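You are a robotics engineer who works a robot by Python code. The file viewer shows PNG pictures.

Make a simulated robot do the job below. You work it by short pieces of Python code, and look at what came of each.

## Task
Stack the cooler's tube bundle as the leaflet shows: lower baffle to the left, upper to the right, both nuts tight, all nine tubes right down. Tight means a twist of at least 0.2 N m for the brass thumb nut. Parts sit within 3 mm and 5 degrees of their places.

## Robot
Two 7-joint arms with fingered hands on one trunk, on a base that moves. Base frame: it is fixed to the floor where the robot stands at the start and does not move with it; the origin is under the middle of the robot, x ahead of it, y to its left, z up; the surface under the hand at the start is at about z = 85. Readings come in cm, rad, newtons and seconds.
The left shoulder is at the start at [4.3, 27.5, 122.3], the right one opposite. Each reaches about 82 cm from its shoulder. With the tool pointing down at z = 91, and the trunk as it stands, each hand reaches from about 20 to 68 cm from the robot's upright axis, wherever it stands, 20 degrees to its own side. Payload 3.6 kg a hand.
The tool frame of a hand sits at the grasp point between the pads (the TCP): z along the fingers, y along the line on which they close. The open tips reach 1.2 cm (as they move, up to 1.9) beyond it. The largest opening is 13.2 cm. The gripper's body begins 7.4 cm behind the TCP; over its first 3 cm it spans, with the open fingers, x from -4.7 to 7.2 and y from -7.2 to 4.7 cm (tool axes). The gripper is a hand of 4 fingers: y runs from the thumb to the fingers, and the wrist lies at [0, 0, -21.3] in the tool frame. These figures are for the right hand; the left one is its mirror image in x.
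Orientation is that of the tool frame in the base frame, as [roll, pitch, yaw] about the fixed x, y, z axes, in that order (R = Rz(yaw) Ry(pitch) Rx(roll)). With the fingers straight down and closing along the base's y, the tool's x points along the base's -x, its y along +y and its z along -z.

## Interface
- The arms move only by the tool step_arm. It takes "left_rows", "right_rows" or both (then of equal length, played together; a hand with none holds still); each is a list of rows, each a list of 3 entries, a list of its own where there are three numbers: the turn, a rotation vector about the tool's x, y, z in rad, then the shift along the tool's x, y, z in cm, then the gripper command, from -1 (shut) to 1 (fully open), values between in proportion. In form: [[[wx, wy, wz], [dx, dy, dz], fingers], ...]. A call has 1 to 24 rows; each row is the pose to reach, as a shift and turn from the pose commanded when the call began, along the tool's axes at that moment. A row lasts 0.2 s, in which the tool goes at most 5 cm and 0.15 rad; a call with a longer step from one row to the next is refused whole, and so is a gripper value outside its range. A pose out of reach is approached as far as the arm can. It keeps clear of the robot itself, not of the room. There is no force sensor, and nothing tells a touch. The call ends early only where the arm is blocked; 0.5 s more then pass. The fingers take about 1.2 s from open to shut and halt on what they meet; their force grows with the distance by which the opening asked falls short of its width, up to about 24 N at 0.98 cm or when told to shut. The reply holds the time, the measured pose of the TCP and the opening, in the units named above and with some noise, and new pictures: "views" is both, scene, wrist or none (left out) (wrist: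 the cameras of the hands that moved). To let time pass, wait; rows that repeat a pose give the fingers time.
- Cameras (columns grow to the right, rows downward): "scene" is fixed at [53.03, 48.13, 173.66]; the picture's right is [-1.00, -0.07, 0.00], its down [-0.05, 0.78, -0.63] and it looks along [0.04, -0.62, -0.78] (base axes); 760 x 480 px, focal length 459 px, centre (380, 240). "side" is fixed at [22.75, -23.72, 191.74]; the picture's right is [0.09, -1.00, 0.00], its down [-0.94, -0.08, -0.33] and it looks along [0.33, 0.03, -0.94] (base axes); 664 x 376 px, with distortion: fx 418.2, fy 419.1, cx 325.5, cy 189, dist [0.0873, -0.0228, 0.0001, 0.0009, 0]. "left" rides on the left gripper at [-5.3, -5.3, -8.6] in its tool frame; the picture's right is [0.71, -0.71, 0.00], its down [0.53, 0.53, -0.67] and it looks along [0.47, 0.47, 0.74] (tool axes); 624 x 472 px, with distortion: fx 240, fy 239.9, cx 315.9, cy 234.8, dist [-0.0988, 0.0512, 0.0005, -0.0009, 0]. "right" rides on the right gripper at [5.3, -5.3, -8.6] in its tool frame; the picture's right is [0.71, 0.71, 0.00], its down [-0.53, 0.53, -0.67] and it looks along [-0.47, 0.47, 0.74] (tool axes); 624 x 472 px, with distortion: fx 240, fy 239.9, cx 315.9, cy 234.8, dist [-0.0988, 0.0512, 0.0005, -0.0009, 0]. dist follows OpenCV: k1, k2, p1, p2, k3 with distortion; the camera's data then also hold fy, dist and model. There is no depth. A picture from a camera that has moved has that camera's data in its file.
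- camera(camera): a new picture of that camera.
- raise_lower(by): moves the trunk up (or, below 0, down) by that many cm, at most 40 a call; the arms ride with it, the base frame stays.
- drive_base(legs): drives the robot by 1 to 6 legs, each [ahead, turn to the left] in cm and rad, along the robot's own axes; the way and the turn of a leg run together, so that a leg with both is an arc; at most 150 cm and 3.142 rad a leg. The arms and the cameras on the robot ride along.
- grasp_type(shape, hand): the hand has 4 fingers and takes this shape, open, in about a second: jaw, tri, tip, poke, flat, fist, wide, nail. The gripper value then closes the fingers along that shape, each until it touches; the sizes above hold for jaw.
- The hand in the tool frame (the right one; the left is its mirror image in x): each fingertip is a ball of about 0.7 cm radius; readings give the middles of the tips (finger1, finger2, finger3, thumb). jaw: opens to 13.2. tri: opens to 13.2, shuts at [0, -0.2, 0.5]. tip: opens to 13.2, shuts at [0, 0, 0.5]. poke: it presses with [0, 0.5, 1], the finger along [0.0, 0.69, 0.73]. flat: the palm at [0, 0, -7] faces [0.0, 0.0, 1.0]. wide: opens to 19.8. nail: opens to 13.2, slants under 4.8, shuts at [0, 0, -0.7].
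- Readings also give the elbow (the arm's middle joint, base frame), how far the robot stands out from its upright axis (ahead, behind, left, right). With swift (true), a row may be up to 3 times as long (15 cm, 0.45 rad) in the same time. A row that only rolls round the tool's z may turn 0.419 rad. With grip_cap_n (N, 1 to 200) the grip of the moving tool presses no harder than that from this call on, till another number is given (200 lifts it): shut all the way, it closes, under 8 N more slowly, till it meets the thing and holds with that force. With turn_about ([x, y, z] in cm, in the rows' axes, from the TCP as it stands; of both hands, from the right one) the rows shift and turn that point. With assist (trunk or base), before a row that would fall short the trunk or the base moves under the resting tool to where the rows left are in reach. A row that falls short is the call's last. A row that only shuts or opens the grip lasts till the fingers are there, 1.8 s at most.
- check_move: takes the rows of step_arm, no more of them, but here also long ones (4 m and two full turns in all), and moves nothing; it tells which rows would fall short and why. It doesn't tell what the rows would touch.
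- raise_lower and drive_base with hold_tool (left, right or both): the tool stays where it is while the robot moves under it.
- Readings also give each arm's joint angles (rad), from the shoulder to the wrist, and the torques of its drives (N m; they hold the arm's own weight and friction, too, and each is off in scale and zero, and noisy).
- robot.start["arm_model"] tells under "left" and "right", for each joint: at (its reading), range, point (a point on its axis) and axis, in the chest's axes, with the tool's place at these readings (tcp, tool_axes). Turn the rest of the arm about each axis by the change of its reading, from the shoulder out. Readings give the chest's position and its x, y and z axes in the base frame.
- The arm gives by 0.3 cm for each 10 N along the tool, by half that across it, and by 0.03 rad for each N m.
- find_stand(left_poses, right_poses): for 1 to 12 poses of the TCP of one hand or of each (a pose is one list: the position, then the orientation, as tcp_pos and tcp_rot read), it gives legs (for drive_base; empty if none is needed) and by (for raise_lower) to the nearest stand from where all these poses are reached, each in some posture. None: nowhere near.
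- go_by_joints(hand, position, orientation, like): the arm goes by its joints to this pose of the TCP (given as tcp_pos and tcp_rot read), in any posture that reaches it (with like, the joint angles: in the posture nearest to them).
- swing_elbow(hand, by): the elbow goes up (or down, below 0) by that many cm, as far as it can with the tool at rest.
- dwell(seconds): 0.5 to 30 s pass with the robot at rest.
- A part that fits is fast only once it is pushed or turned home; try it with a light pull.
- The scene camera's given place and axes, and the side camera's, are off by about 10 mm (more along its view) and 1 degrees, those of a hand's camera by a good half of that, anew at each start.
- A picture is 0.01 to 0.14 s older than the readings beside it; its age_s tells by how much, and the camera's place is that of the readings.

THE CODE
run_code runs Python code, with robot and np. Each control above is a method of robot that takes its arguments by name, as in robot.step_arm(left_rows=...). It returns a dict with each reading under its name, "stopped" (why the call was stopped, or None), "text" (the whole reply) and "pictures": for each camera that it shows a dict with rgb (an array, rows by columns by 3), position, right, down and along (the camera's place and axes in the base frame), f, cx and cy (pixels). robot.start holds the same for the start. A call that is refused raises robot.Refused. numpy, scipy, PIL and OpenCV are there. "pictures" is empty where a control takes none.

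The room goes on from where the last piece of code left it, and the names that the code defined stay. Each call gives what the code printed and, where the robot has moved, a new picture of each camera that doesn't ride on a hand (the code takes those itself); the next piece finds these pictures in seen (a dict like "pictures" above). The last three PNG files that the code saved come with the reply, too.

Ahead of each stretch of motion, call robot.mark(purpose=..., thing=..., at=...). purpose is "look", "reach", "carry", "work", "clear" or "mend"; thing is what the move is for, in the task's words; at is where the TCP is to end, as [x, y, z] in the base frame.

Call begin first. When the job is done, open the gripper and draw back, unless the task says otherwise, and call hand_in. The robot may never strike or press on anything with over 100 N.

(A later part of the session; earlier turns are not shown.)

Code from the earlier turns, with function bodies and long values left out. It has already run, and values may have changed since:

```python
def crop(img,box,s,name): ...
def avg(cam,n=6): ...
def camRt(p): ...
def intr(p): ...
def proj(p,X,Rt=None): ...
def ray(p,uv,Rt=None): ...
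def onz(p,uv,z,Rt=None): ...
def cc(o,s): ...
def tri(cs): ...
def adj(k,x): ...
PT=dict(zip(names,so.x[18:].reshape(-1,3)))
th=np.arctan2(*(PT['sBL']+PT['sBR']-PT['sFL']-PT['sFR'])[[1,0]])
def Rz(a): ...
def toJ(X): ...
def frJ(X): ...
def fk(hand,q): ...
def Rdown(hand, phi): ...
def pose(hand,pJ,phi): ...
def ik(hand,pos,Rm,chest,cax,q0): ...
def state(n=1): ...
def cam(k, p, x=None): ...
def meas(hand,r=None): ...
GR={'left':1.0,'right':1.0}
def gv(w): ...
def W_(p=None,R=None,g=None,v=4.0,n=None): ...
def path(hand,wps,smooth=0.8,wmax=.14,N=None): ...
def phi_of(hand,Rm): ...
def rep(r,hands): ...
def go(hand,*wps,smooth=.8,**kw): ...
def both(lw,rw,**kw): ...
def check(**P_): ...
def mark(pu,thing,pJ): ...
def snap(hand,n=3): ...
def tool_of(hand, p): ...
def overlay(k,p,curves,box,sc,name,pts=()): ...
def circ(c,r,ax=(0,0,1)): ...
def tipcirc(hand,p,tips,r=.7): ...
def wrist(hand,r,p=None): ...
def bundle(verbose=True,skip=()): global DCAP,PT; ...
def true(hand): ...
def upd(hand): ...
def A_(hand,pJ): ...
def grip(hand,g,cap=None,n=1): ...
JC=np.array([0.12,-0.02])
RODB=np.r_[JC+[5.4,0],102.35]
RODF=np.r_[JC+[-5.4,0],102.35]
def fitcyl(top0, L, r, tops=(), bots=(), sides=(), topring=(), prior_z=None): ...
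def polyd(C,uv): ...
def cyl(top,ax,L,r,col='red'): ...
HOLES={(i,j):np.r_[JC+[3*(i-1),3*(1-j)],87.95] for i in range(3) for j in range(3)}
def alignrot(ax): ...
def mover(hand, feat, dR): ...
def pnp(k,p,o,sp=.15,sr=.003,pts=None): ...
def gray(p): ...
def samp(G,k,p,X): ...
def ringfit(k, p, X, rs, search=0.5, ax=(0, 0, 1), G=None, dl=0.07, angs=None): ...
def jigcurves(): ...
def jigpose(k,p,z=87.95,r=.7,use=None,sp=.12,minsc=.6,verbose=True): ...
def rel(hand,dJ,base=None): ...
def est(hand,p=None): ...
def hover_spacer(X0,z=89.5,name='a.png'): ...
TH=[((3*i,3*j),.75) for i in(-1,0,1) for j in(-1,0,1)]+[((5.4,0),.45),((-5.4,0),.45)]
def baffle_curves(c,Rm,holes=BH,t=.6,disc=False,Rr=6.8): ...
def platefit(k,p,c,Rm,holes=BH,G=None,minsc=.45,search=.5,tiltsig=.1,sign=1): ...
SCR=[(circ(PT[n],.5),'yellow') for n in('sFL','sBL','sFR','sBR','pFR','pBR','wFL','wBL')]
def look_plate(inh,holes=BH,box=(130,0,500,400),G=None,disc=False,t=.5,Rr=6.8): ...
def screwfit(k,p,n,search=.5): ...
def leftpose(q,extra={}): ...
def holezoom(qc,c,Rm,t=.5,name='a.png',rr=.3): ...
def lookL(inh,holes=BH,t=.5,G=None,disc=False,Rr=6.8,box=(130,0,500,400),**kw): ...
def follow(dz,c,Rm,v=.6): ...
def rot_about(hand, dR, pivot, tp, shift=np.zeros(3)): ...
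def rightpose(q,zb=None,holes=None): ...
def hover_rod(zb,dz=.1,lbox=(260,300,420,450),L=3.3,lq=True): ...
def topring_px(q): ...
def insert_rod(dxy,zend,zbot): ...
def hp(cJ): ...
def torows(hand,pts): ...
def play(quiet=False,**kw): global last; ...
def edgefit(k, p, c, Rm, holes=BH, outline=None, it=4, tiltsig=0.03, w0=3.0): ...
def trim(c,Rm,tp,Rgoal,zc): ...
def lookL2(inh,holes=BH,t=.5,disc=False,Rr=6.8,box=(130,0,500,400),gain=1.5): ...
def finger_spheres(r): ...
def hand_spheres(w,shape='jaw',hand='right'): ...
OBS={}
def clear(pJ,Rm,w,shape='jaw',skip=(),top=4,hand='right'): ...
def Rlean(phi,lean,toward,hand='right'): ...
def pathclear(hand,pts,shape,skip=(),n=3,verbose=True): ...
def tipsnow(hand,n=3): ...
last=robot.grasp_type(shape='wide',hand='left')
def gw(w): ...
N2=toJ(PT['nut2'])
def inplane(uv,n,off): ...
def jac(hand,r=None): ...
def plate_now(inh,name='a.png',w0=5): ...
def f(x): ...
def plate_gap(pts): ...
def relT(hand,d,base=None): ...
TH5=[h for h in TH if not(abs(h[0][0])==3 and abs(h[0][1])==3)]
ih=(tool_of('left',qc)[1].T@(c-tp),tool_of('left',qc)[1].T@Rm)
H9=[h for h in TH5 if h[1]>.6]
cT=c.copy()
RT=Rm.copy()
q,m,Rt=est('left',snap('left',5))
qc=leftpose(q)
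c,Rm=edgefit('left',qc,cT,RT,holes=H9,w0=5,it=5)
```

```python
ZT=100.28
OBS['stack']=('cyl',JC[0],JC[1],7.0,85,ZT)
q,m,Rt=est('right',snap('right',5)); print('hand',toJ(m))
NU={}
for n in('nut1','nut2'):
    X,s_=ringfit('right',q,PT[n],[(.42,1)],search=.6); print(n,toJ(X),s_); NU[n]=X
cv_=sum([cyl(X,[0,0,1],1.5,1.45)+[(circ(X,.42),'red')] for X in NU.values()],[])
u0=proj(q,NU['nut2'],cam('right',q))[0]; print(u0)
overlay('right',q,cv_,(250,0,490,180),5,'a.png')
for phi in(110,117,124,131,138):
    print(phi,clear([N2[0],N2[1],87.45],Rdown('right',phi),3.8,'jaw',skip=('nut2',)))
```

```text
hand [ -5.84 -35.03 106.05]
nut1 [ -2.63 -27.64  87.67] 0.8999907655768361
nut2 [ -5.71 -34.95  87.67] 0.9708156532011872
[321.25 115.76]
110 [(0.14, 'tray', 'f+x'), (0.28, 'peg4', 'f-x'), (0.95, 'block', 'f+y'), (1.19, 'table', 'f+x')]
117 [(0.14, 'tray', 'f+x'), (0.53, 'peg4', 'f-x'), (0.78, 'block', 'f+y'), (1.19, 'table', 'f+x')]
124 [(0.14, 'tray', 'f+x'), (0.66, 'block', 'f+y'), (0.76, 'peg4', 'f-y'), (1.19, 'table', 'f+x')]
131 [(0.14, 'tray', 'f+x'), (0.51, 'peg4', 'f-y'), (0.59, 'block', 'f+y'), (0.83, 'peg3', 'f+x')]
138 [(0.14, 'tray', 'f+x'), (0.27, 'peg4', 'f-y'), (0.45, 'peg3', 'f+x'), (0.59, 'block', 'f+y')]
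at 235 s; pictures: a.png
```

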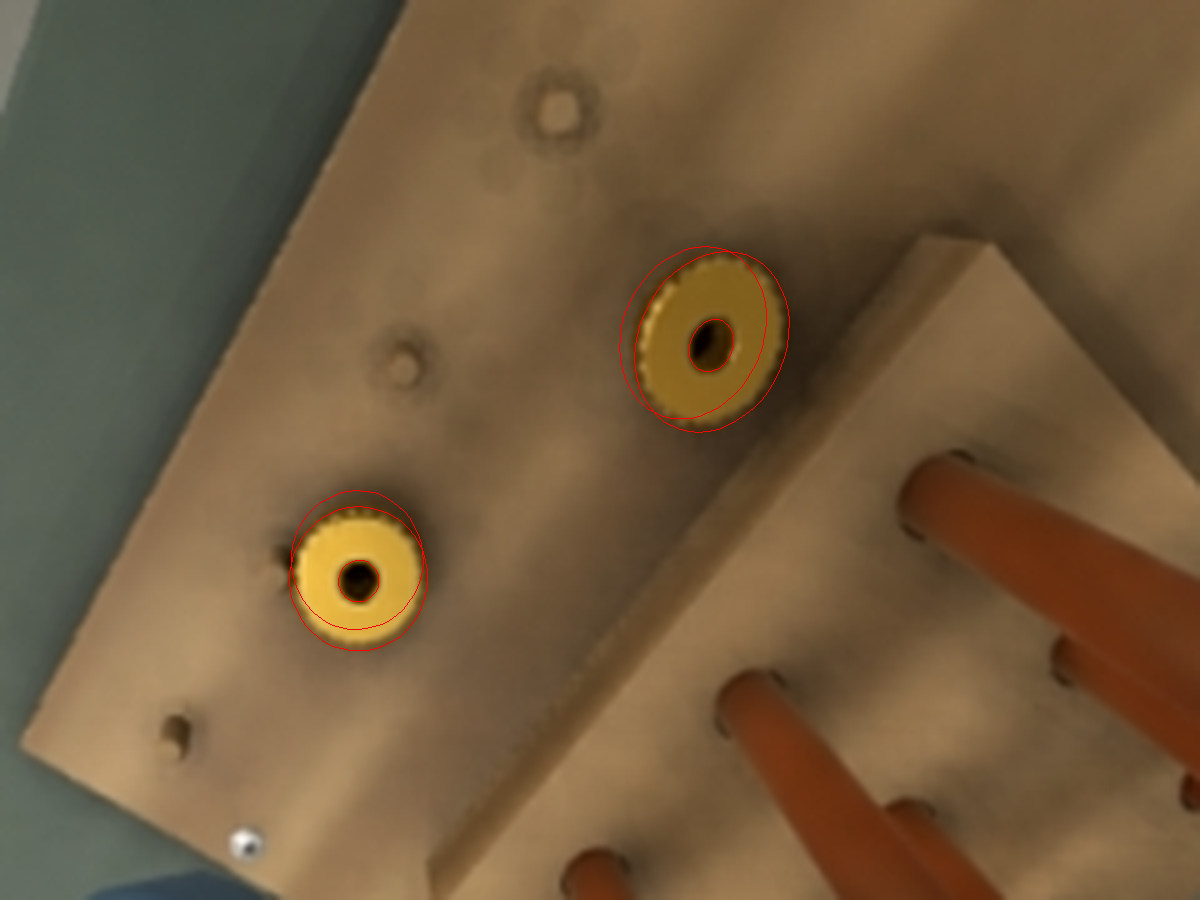

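```python
N2=np.array([-5.78,-34.97,87.67])
lw=[W_(rel('left',[0,0,3.5]),v=2.5),W_(A_('left',[0,24,106]),Rdown('left',90),gw(15))]
P_=path('left',lw); play(left=P_)
mark('reach','first brass thumb nut',[N2[0],N2[1],87.6])
last=robot.grasp_type(shape='jaw',hand='right'); GR['right']=1.0
rw=[W_(rel('right',[0,0,-1.5]),g=gv(4.2),n=4.5),W_(A_('right',[N2[0],N2[1],90.0]),g=gv(3.8),v=3.5)]
P_=path('right',rw); print(pathclear('right',P_,'jaw'))
```

```text
left t 237.2 J [  0.25  23.68 106.03] phi 90.1 err [ 0.   -0.22  0.03] [-0.02 -0.06  0.07] w 14.0 q [1.682, 1.136, -1.442, 1.909, -1.307, 1.47, 1.888] elb [-15.  48. 130.]
[(3.01, 't02', 'f+y'), (2.99, 't02', 'f+y'), (3.08, 't02', 'f+y'), (3.4, 't02', 'f+y'), (3.89, 't02', 'f+y'), (3.67, 't02', 'f+y'), (2.57, 't02', 'f+y'), (1.81, 't02', 'f+y'), (1.8, 't02', 'f+y'), (1.79, 't02', 'f+y'), (1.35, 'nut2', 'f-y')]
(1.35, 'nut2', 'f-y')
at 238 s; pictures: scene, side
```

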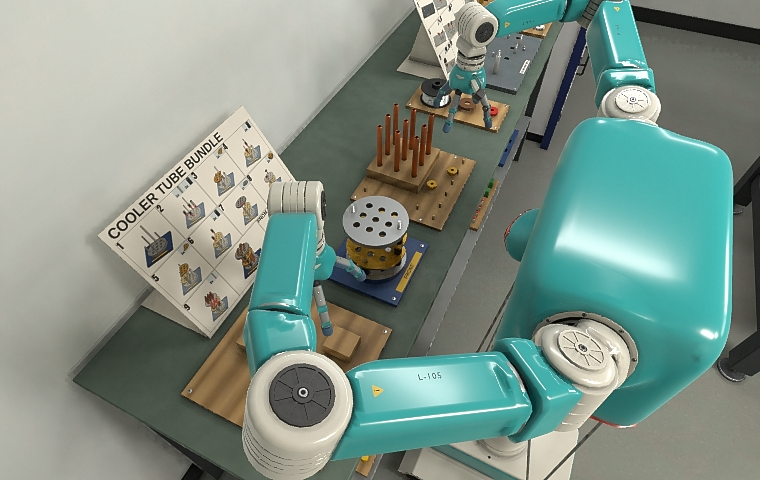

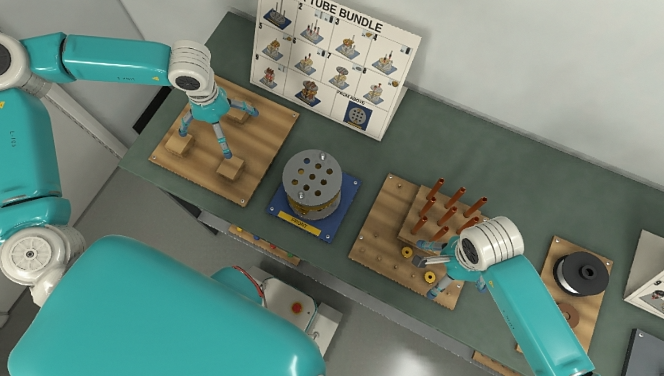

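```python
play(right=P_)
print(last['right_fingertips'])
q,m,Rt=est('right',snap('right',5)); X,s_=ringfit('right',q,frJ(N2),[(.42,1),(1.36,-1)],search=.6); print('nut',toJ(X),s_,'hand',toJ(m))
overlay('right',q,tipcirc('right',q,last['right_fingertips'])+cyl(X,[0,0,1],1.5,1.4)+[(circ(X,.42),'red')],(220,100,420,330),5.5,'a.png')
Lq=leftpose(est('left',snap('left',6))[0]); L2=dict(Lq); L2['rgb']=np.clip(Lq['rgb']*1.3,0,255).astype(np.uint8)
overlay('left',L2,baffle_curves(frJ([JC[0],JC[1],ZT]),Rz(th),holes=TH,t=1.2,disc=True,Rr=7.0)+SCR+[(circ(frJ(x),.28),'cyan') for x in(RODB,RODF)],(220,170,420,400),5.5,'b.png')
```

```text
right t 240.8 J [ -5.8  -34.82  89.94] phi 124.2 err [-0.1   0.15 -0.14] [0.17 0.29 0.17] w 3.73 q [1.206, 1.438, -1.484, 2.091, -1.653, 1.182, -2.039] elb [-24. -54. 123.]
[[2.59, -0.02, 0.53], [-0.03, 2.53, 0.52], [-2.54, 0.02, 0.5], [-0.06, -2.61, 0.57]]
nut [ -5.71 -34.96  87.67] 1.473364656575363 hand [ -5.83 -34.89  89.92]
sFL 0.91 sBL 1.03 sFR 0.35 sBR 0.36 pnp shift [ 0.06 -0.03 -0.08] rot [ 0.01 -0.01  0.02] rms 0.105
at 241 s; pictures: scene, side, a.png, b.png
```

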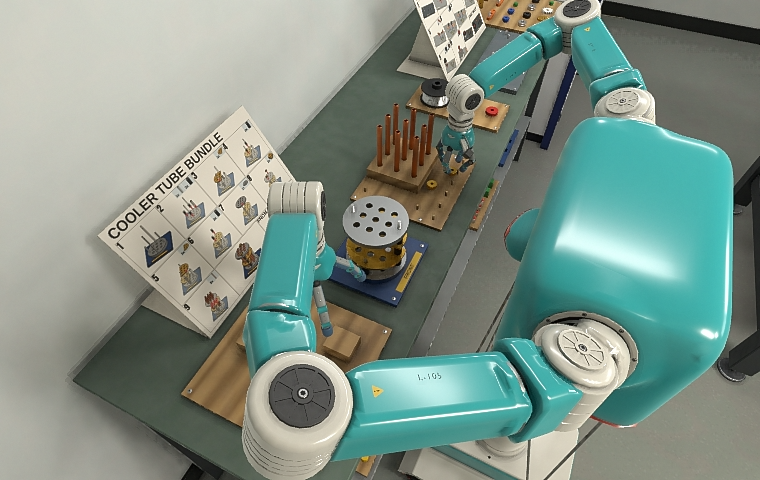

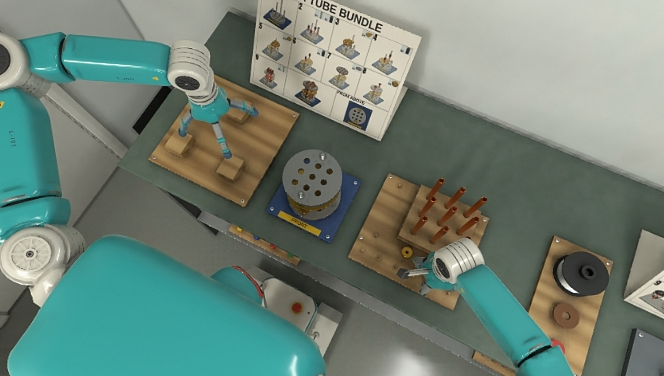

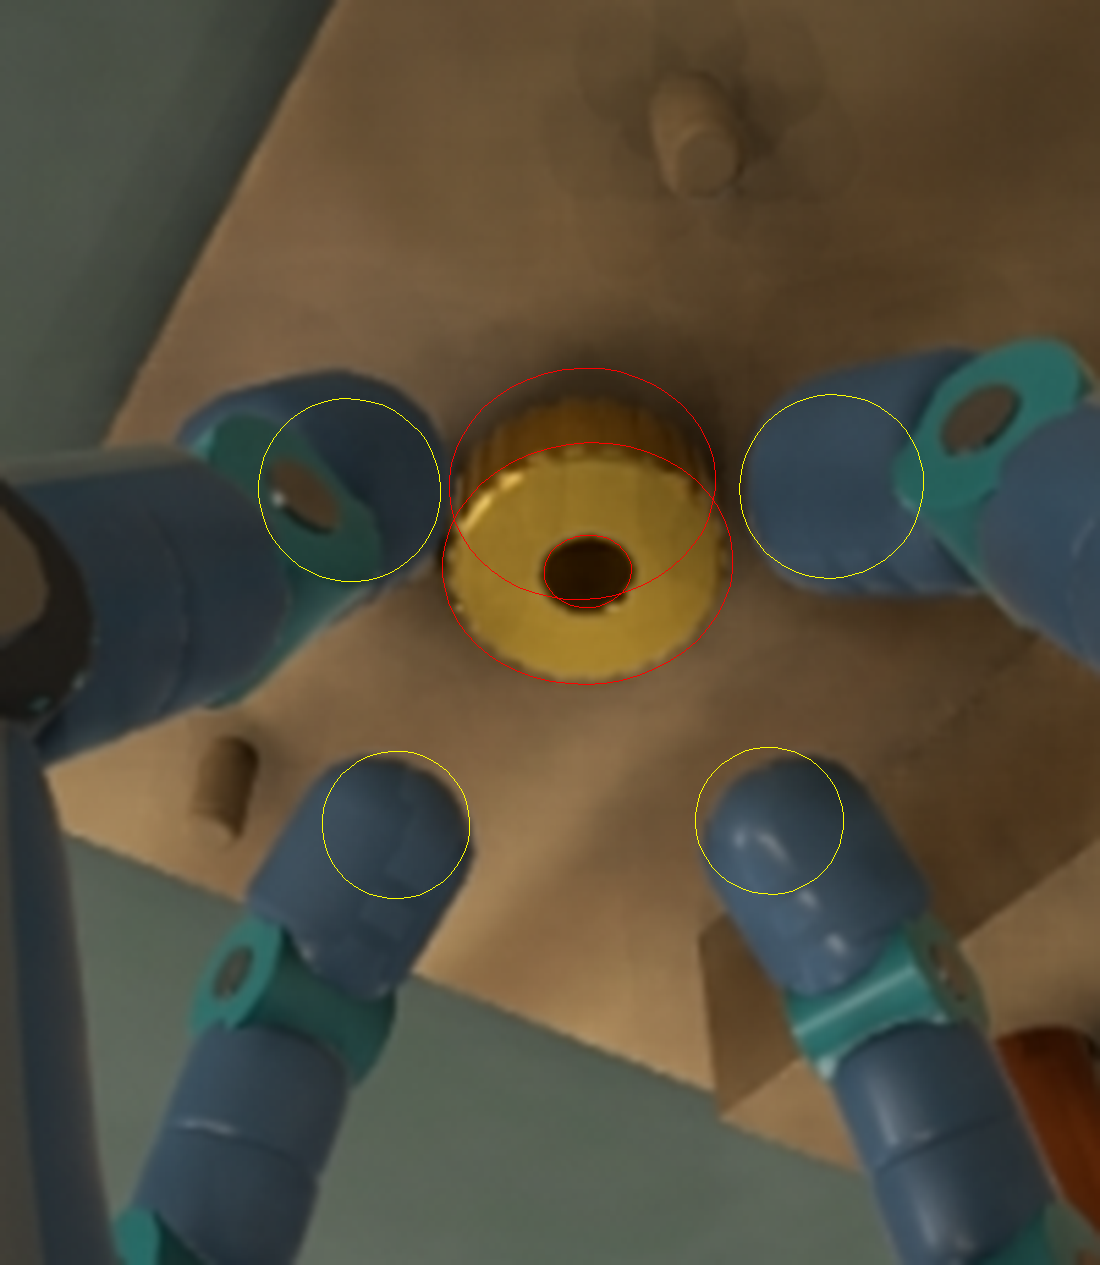

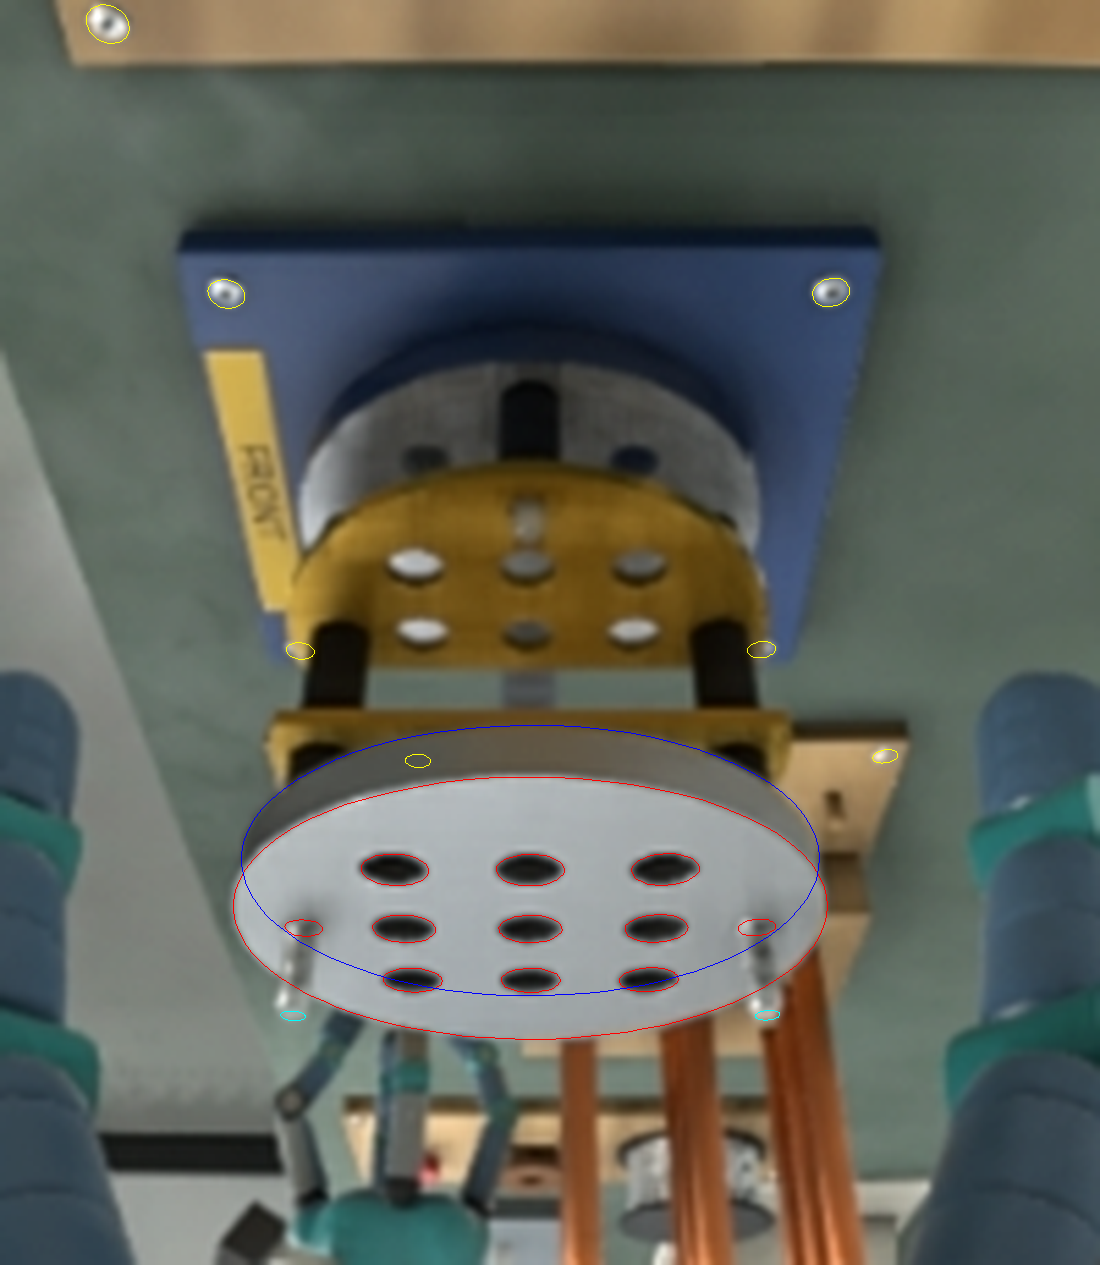

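```python
d=toJ(X)+[0,0,.02]-toJ(m); print(d)
go('right',W_(rel('right',d),v=1.0),W_(g=gv(2.9),n=1.5),W_(g=gv(2.2),n=2),smooth=.4)
print(last['right_fingertips'])
q,m,Rt=est('right',snap('right',5)); X,s_=ringfit('right',q,X,[(.42,1)],search=.5); print('nut',toJ(X),s_,'hand',toJ(m),'tool',Rt.T@(X-m))
overlay('right',q,tipcirc('right',q,last['right_fingertips'])+cyl(X,[0,0,1],.95,1.38)+[(circ(X,.42),'red')],(230,130,420,310),6,'a.png')
```

```text
[ 0.12 -0.07 -2.23]
right t 243.6 J [ -5.72 -35.06  87.86] phi 124.2 err [-0.14 -0.02  0.01] [0.15 0.18 0.17] w 3.0 q [1.166, 1.408, -1.499, 2.058, -1.695, 1.147, -2.039] elb [-24. -54. 121.]
[[1.69, 0.02, 0.24], [-0.01, 1.45, 0.28], [-1.54, -0.04, 0.35], [0.0, -1.79, 0.29]]
nut [ -5.79 -35.12  87.67] 0.9721439649792183 hand [ -5.77 -35.07  87.78] tool [-0.05 -0.01  0.11]
at 244 s; pictures: scene, side, a.png
```

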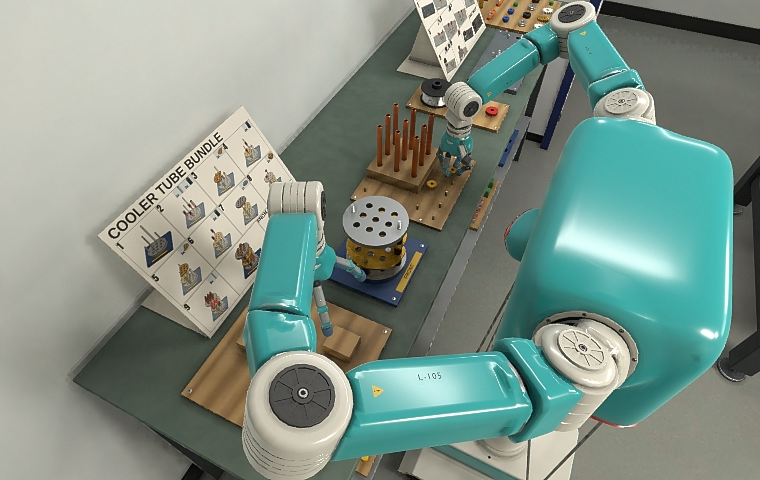

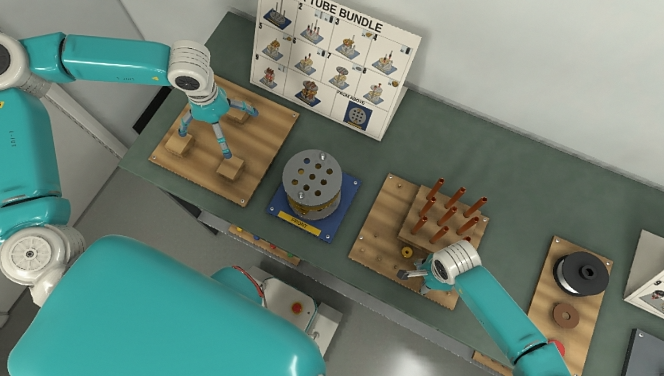

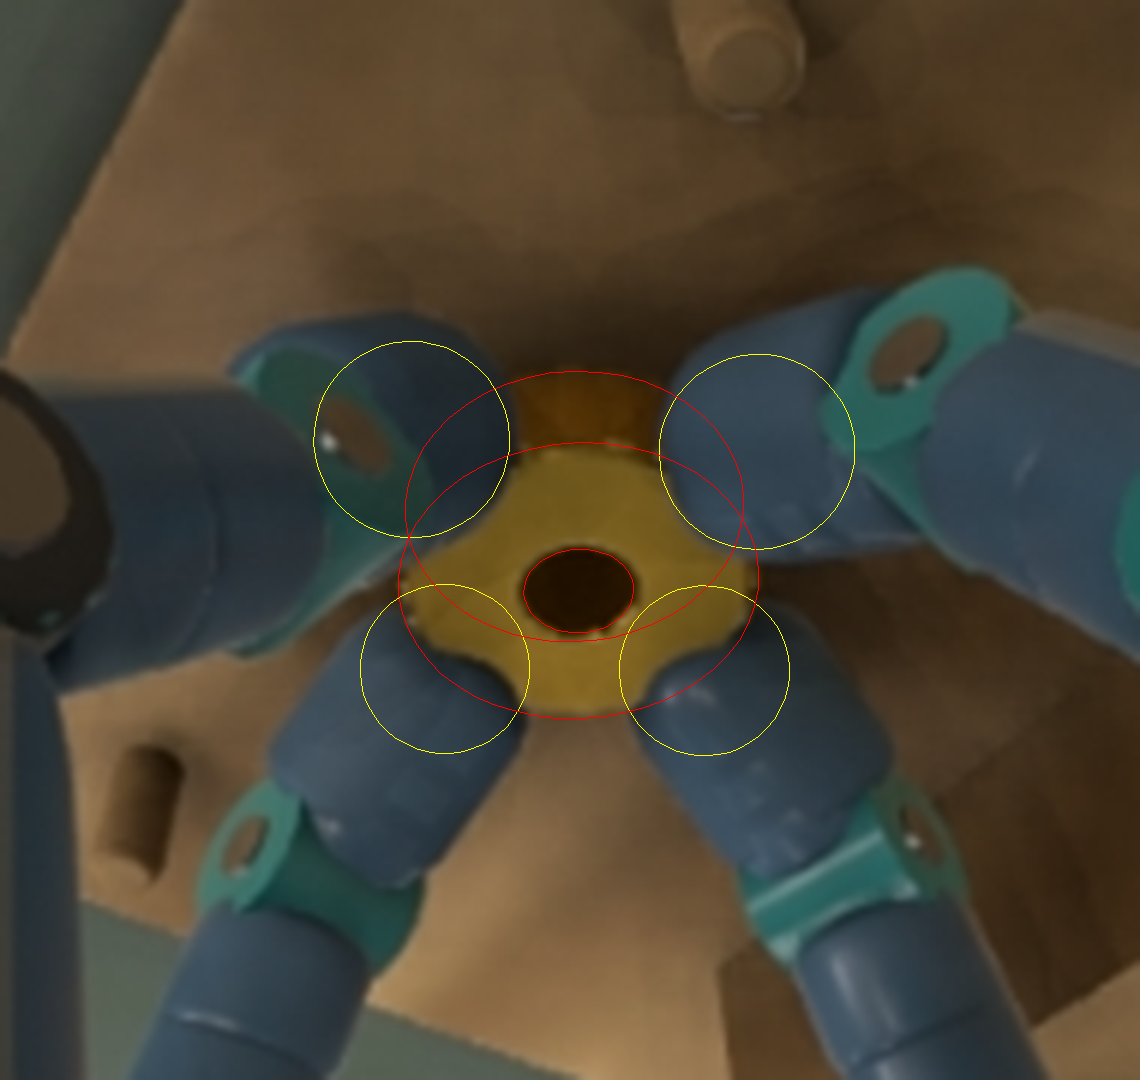

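```python
go('right',W_(g=gv(3.4),n=2),W_(rel('right',[0,0,-.38]),n=1.5),W_(g=gv(2.4),n=2.5),smooth=.3)
print(last['right_fingertips'])
q,m,Rt=est('right',snap('right',5)); X,s_=ringfit('right',q,X,[(.42,1)],search=.5); print('nut',toJ(X),s_,'hand',toJ(m),'tool',Rt.T@(X-m))
overlay('right',q,tipcirc('right',q,last['right_fingertips'])+cyl(X,[0,0,1],.95,1.38)+[(circ(X,.42),'red')],(230,130,420,310),6,'a.png')
```

```text
right t 245.8 J [ -5.64 -35.18  87.45] phi 124.2 err [-0.06 -0.13 -0.02] [0.15 0.18 0.17] w 2.74 q [1.161, 1.405, -1.501, 2.054, -1.702, 1.14, -2.039] elb [-24. -54. 121.]
[[1.61, 0.02, 0.43], [-0.04, 1.65, 0.25], [-1.73, 0.08, 0.41], [-0.03, -1.81, 0.42]]
nut [ -5.7  -35.14  87.67] 0.9785884068989802 hand [ -5.7  -35.13  87.42] tool [-0.02  0.   -0.25]
at 246 s; pictures: scene, side, a.png
```

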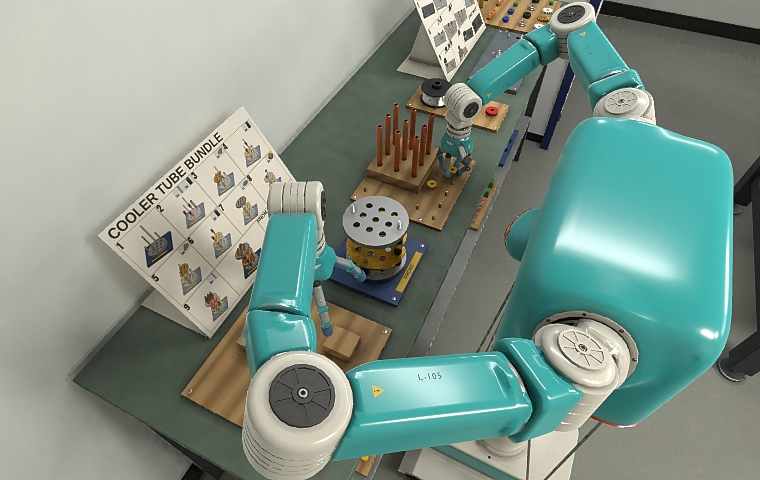

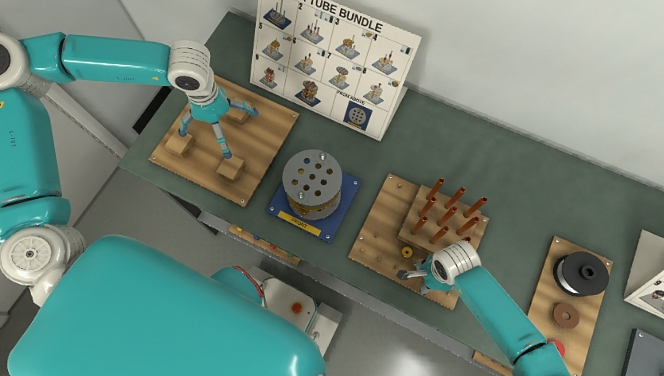

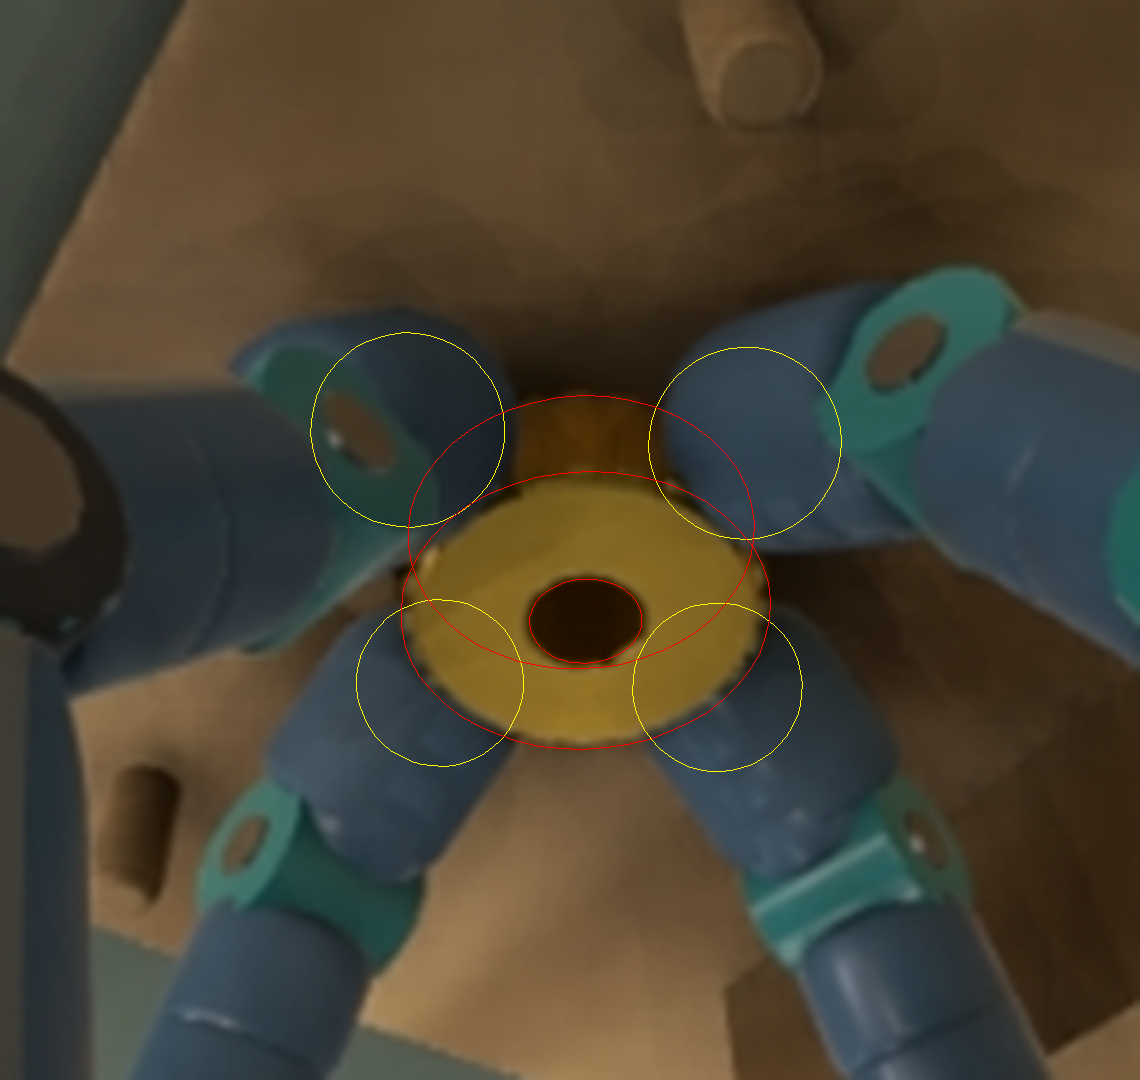

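```python
mark('carry','first brass thumb nut to the back rod',[RODB[0],RODB[1],103.5])
OBS.pop('nut2',None)
H=np.array([RODB[0],RODB[1],104.15])
wps=[W_(rel('right',[0,0,2]),v=1.2),W_(A_('right',[-5.5,-33,104.5]),Rdown('right',140),v=3.8),W_(A_('right',[-1,-18,106.5]),Rdown('right',165)),W_(A_('right',[H[0],-2,106]),Rdown('right',185)),W_(A_('right',H+[0,0,.8]),v=2),W_(A_('right',H),v=.8)]
P_=path('right',wps); print(len(P_),pathclear('right',P_,'jaw')); check(right=P_)
play(right=P_)
def nutlook(hand_in=np.array([0,0,-.25]),lbox=(330,310,400,400),names=('a.png','b.png'),rod=RODB):
    q,m,Rt=est('right',snap('right',4)); qc=rightpose(q,[(ZT,.75,(0,1,2))]); tp,Rt=tool_of('right',qc)
    X,s_=ringfit('right',qc,tp+Rt@hand_in,[(.42,1)],search=.4); print('tcp',toJ(tp),'nut top',toJ(X),round(s_,2),'tool',Rt.T@(X-tp),'tq',last['right_joint torques'])
    rods=[(circ(frJ(x),.3),'cyan') for x in(RODB,RODF)]+[(circ(frJ([x[0],x[1],ZT]),.45),'cyan') for x in(RODB,RODF)]
    nut=cyl(X,[0,0,1],.95,1.38)+[(circ(X,.42),'red'),(circ(X-[0,0,1.52],.8),'red')]
    overlay('right',qc,rods+nut+[(circ(frJ([h[0],h[1],ZT]),.75),'lime') for h in HOLES.values()],(210,40,430,300),4.5,names[0])
    Lq=leftpose(est('left',snap('left',5))[0]); L2=dict(Lq); L2['rgb']=np.clip(Lq['rgb']*1.5,0,255).astype(np.uint8)
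    u0=proj(Lq,frJ(rod),cam('left',Lq))[0].round().astype(int)
    overlay('left',L2,rods+nut,(u0[0]-35,u0[1]-35,u0[0]+35,u0[1]+40),13,names[1]); return qc,Lq,X
qc,Lq,X=nutlook()
```

```text
[(0.21, 'tray', 'f+x'), (0.39, 'peg4', 'f-y'), (1.32, 'peg4', 'f-y'), (2.09, 't02', 'f+y'), (2.12, 't01', 'f+y'), (2.43, 't01', 'f+y'), (3.49, 't01', 'f+y'), (3.98, 't00', 'f+y'), (3.95, 't00', 'f+y'), (4.71, 't00', 'f-x'), (6.41, 't00', 'f-x'), (6.51, 'stack', 'f+x'), (4.9, 'stack', 'f+x'), (4.49, 'rodB', 'f+y'), (2.44, 'rodB', 'f+y'), (1.79, 'rodB', 'f+y'), (1.39, 'rodB', 'f+y'), (1.21, 'rodB', 'f+y')]
18 (0.21, 'tray', 'f+x')
every row is in reach
right fingertips at the last pose, as now bent (base frame): [[61.1, -17.0, 103.8], [63.3, -17.7, 103.9], [62.7, -20.0, 103.8], [60.3, -19.3, 103.8]]
right t 249.9 J [  5.52   0.1  104.31] phi -175.2 err [-0.08  0.12  0.08] [ 0.01  0.07 -0.15] w 2.76 q [1.719, 0.414, -1.342, 1.267, -1.405, 1.562, -2.822] elb [ -8. -26. 125.]
[((1, 1), 100.28), ((1, 2), 100.28), ((2, 0), 100.28), ((2, 1), 100.28), ((2, 2), 100.28)]
pnp shift [ 0.12 -0.06 -0.17] rot [-0.01 -0.   -0.09] rms 0.4095
tcp [  5.64  -0.08 104.09] nut top [  5.67  -0.07 104.34] 0.96 tool [-0.02  0.02 -0.25] tq [15.14, 4.74, 4.89, -1.1, -0.04, -0.02, 0.01]
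sFL 0.86 sBL 1.09 sFR 0.34 sBR 0.36 pnp shift [ 0.   -0.02 -0.06] rot [ 0.01 -0.01 -0.01] rms 0.08399999999999999
at 250 s; pictures: scene, side, a.png, b.png
```

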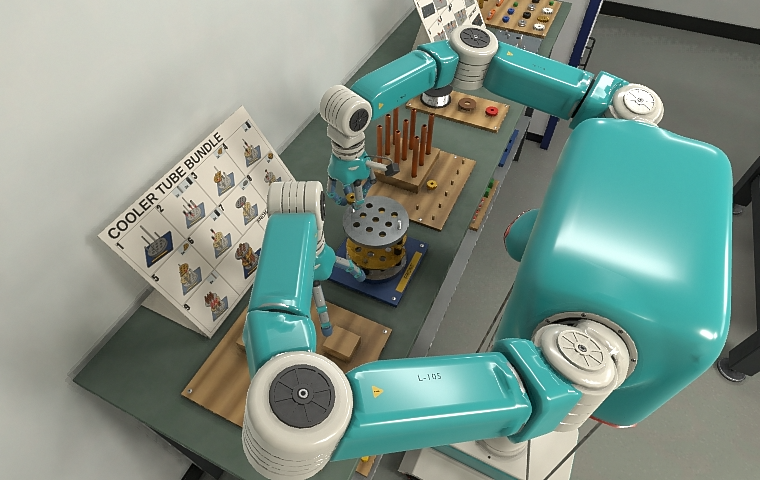

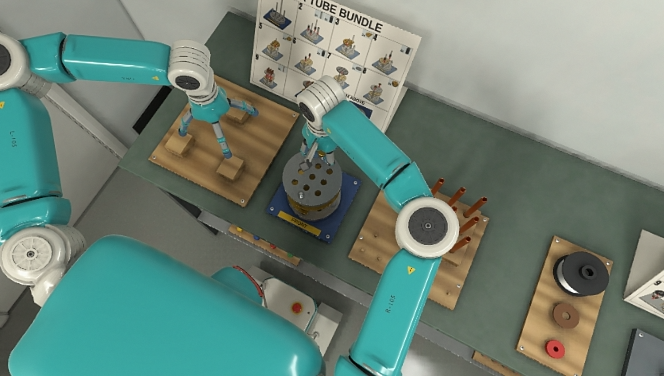

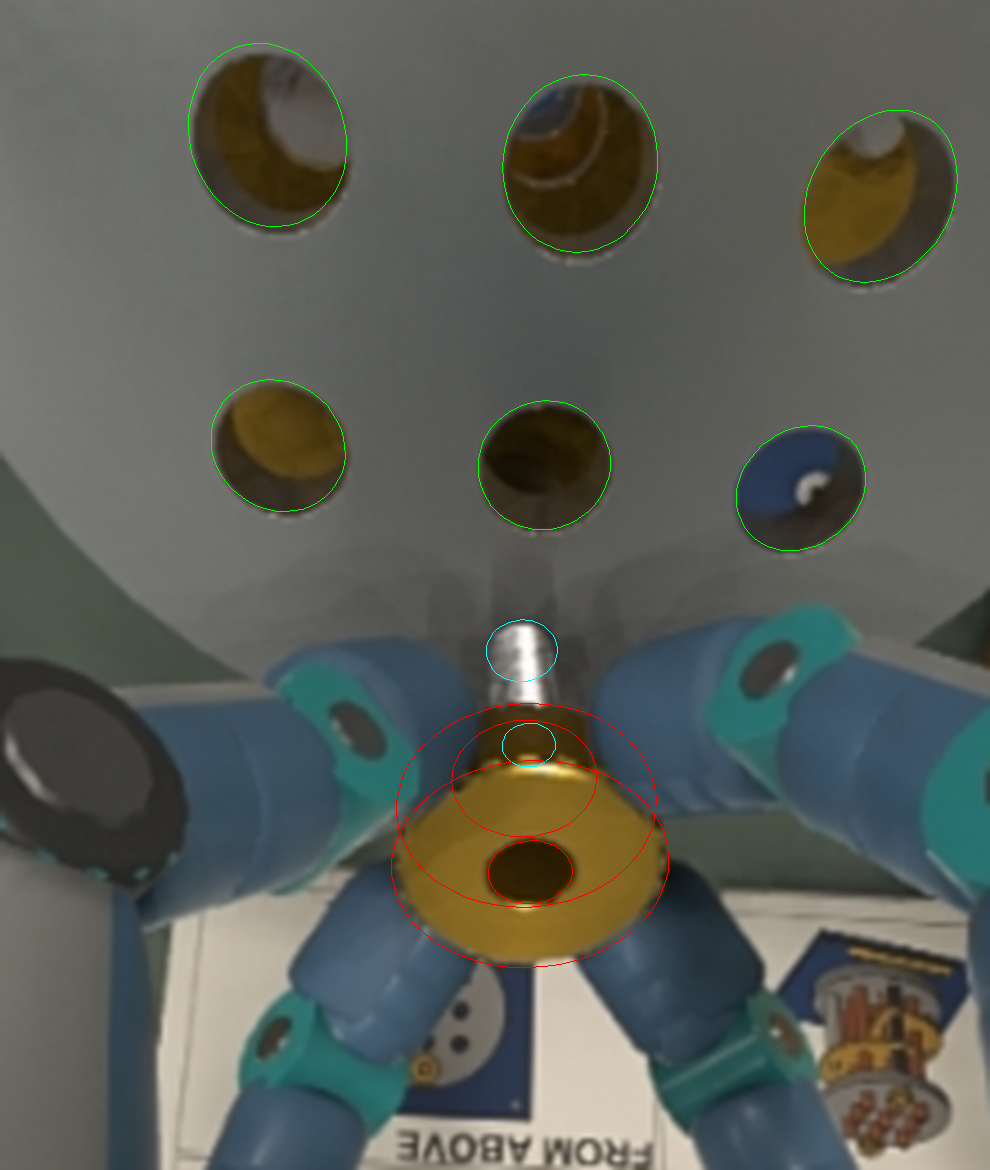

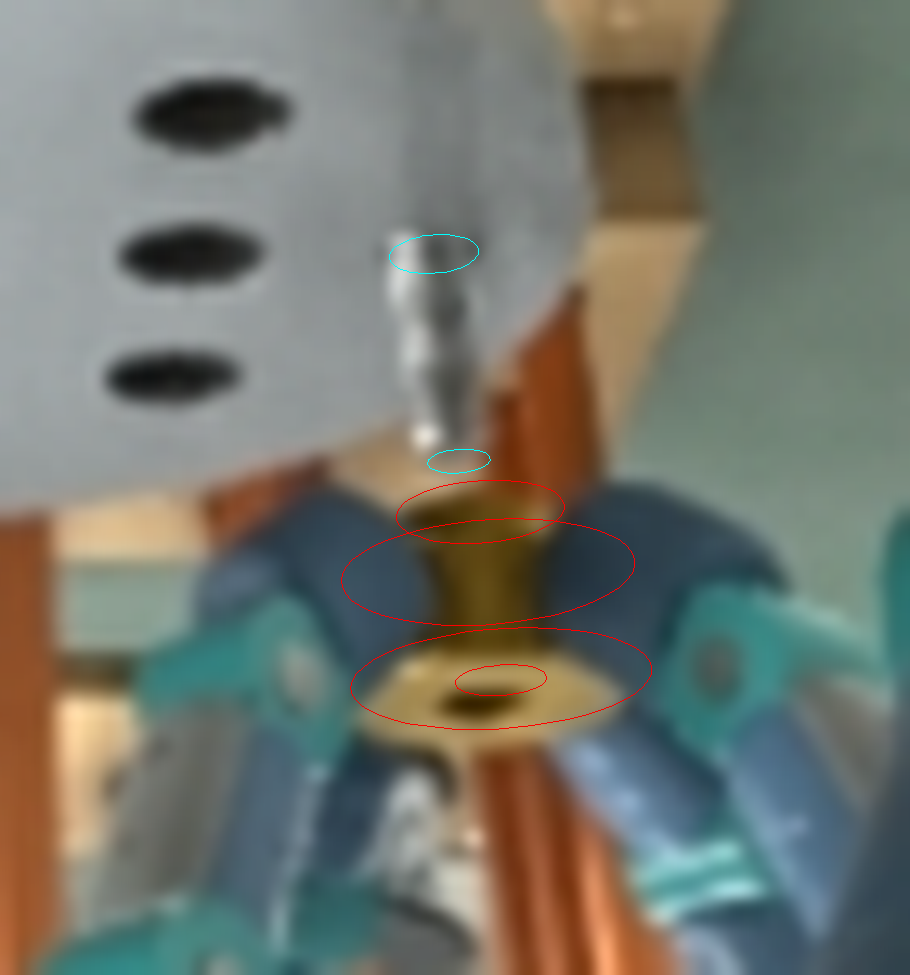

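```python
mark('work','first brass thumb nut: start it on the thread',[RODB[0],RODB[1],103.3])
go('right',W_(rel('right',[0,.04,-.3]),n=1),W_(rel('right',[0,.04,-1.15]),v=.3),smooth=.5)
qc,Lq,X=nutlook()
```

```text
right t 251.3 J [  5.54   0.1  103.04] phi -175.2 err [-0.06  0.08 -0.04] [ 0.01  0.07 -0.15] w 2.74 q [1.702, 0.41, -1.353, 1.279, -1.419, 1.543, -2.813] elb [ -8. -26. 125.]
['sBL', 'wBL', ((1, 1), 100.28), ((1, 2), 100.28), ((2, 0), 100.28), ((2, 1), 100.28), ((2, 2), 100.28)]
pnp shift [ 0.06 -0.09 -0.07] rot [ 0.02  0.04 -0.12] rms 0.3745
tcp [  5.55  -0.03 102.89] nut top [  5.59  -0.02 103.14] 0.91 tool [-0.02  0.03 -0.25] tq [14.95, 4.23, 4.91, -1.02, 0.22, 0.12, -0.03]
sFL 0.94 sBL 1.04 sFR 0.33 sBR 0.42 pnp shift [ 0.05 -0.03 -0.03] rot [-0.   -0.02  0.01] rms 0.0595
at 251 s; pictures: scene, side, a.png, b.png
```

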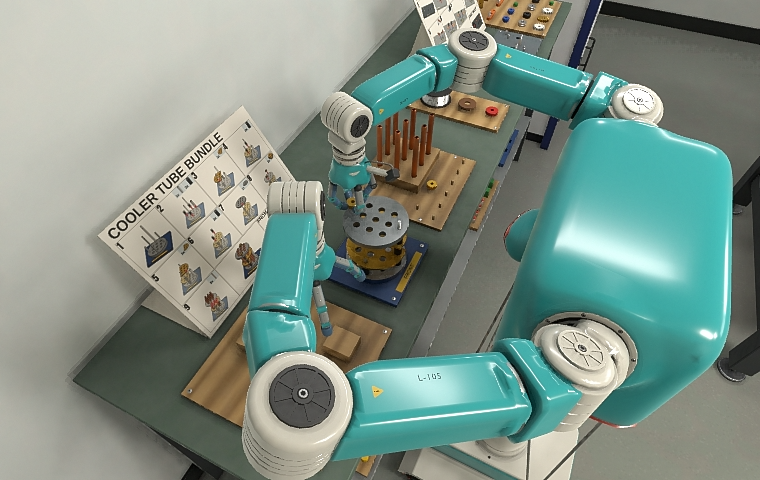

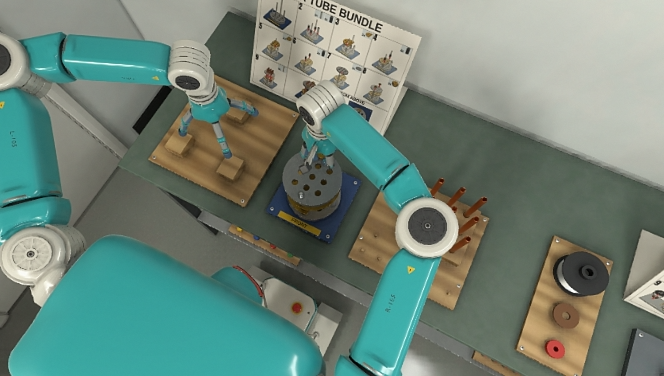

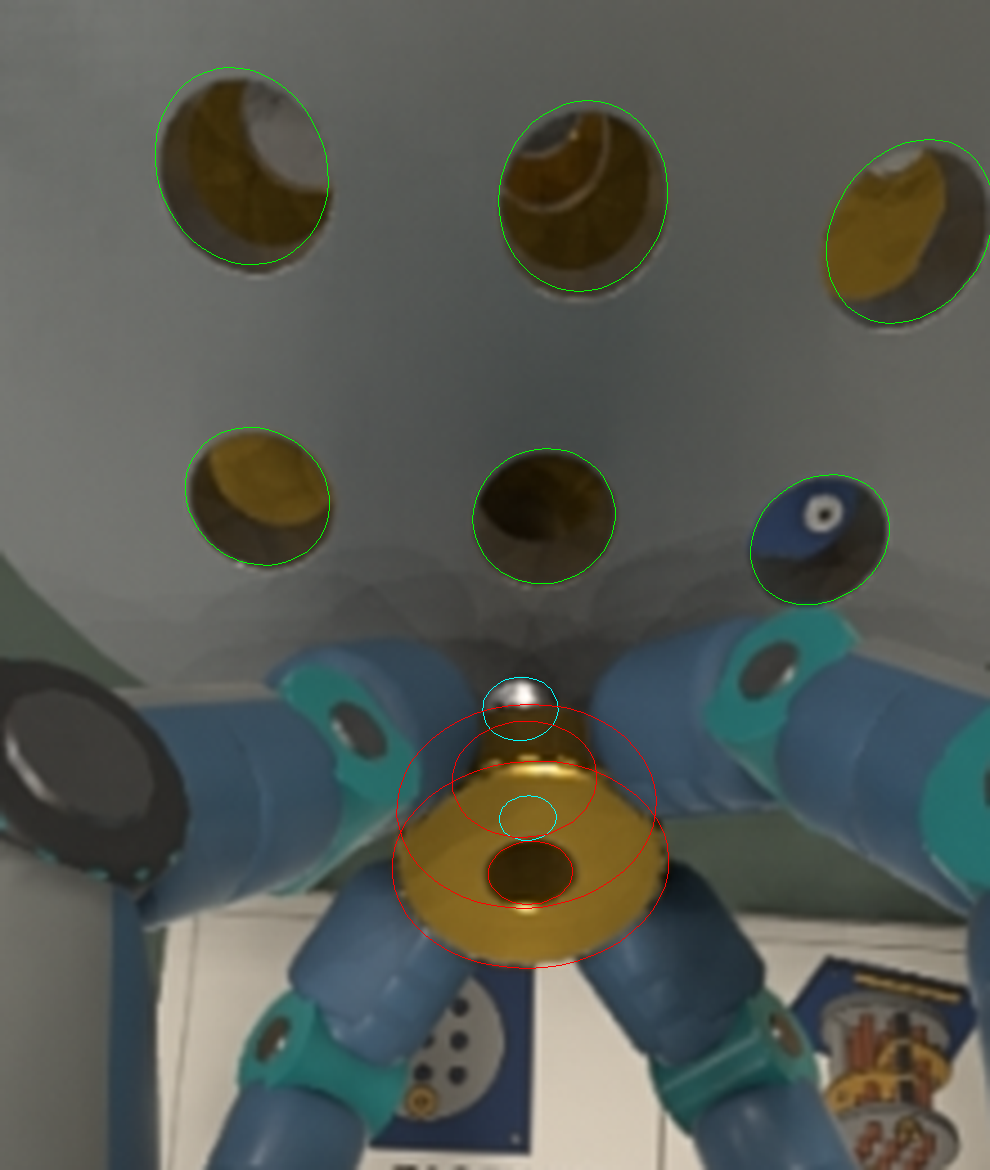

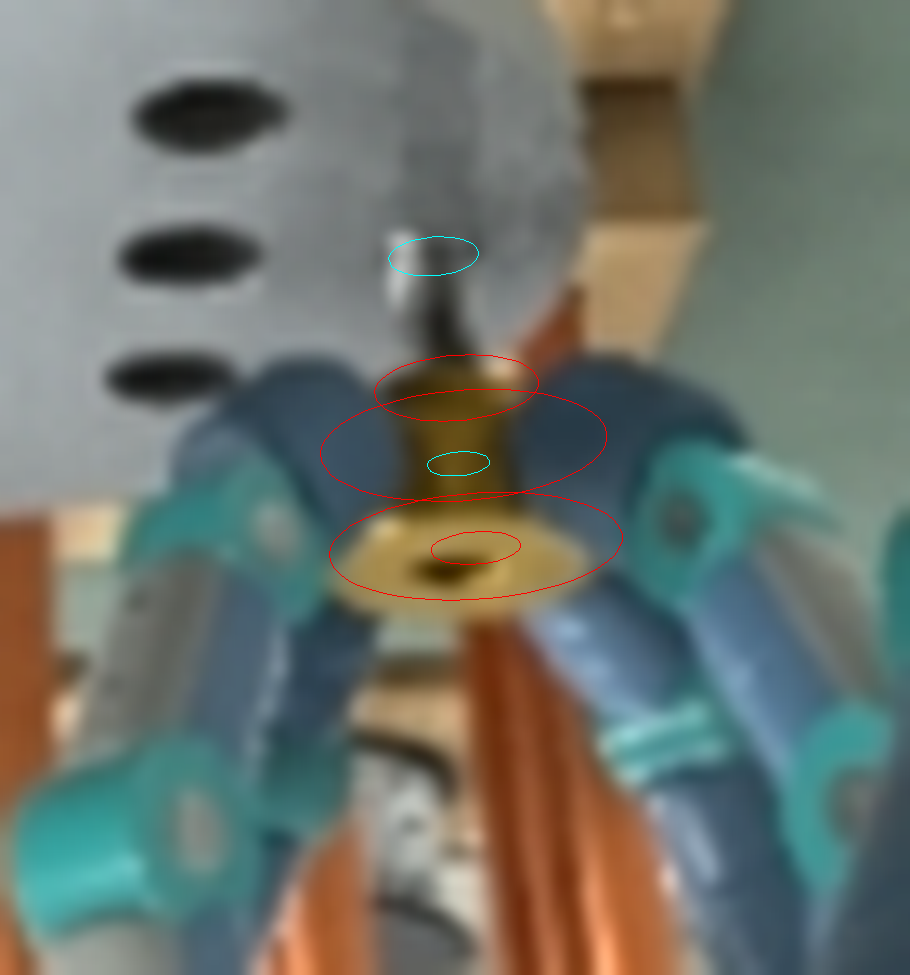

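```python
go('right',W_(rel('right',[0,0,-.65]),v=.25),smooth=.5)
qc,Lq,X=nutlook()
```

```text
right t 252.3 J [  5.57   0.01 102.43] phi -175.2 err [-0.03 -0.01  0.  ] [ 0.05  0.11 -0.15] w 2.75 q [1.691, 0.408, -1.358, 1.279, -1.424, 1.534, -2.813] elb [ -8. -26. 125.]
['sBL', ((1, 1), 100.28), ((1, 2), 100.28), ((2, 1), 100.28), ((2, 2), 100.28)]
pnp shift [ 0.13 -0.05 -0.07] rot [ 0.03  0.06 -0.09] rms 0.5005
tcp [  5.54  -0.04 102.29] nut top [  5.58  -0.03 102.54] 0.87 tool [-0.02  0.03 -0.25] tq [15.23, 4.74, 5.03, -0.9, 0.02, 0.08, -0.01]
sFL 0.94 sBL 1.06 sFR 0.32 sBR 0.41 pnp shift [ 0.05 -0.03 -0.02] rot [-0.   -0.02  0.  ] rms 0.055999999999999994
at 252 s; pictures: scene, side, a.png, b.png
```

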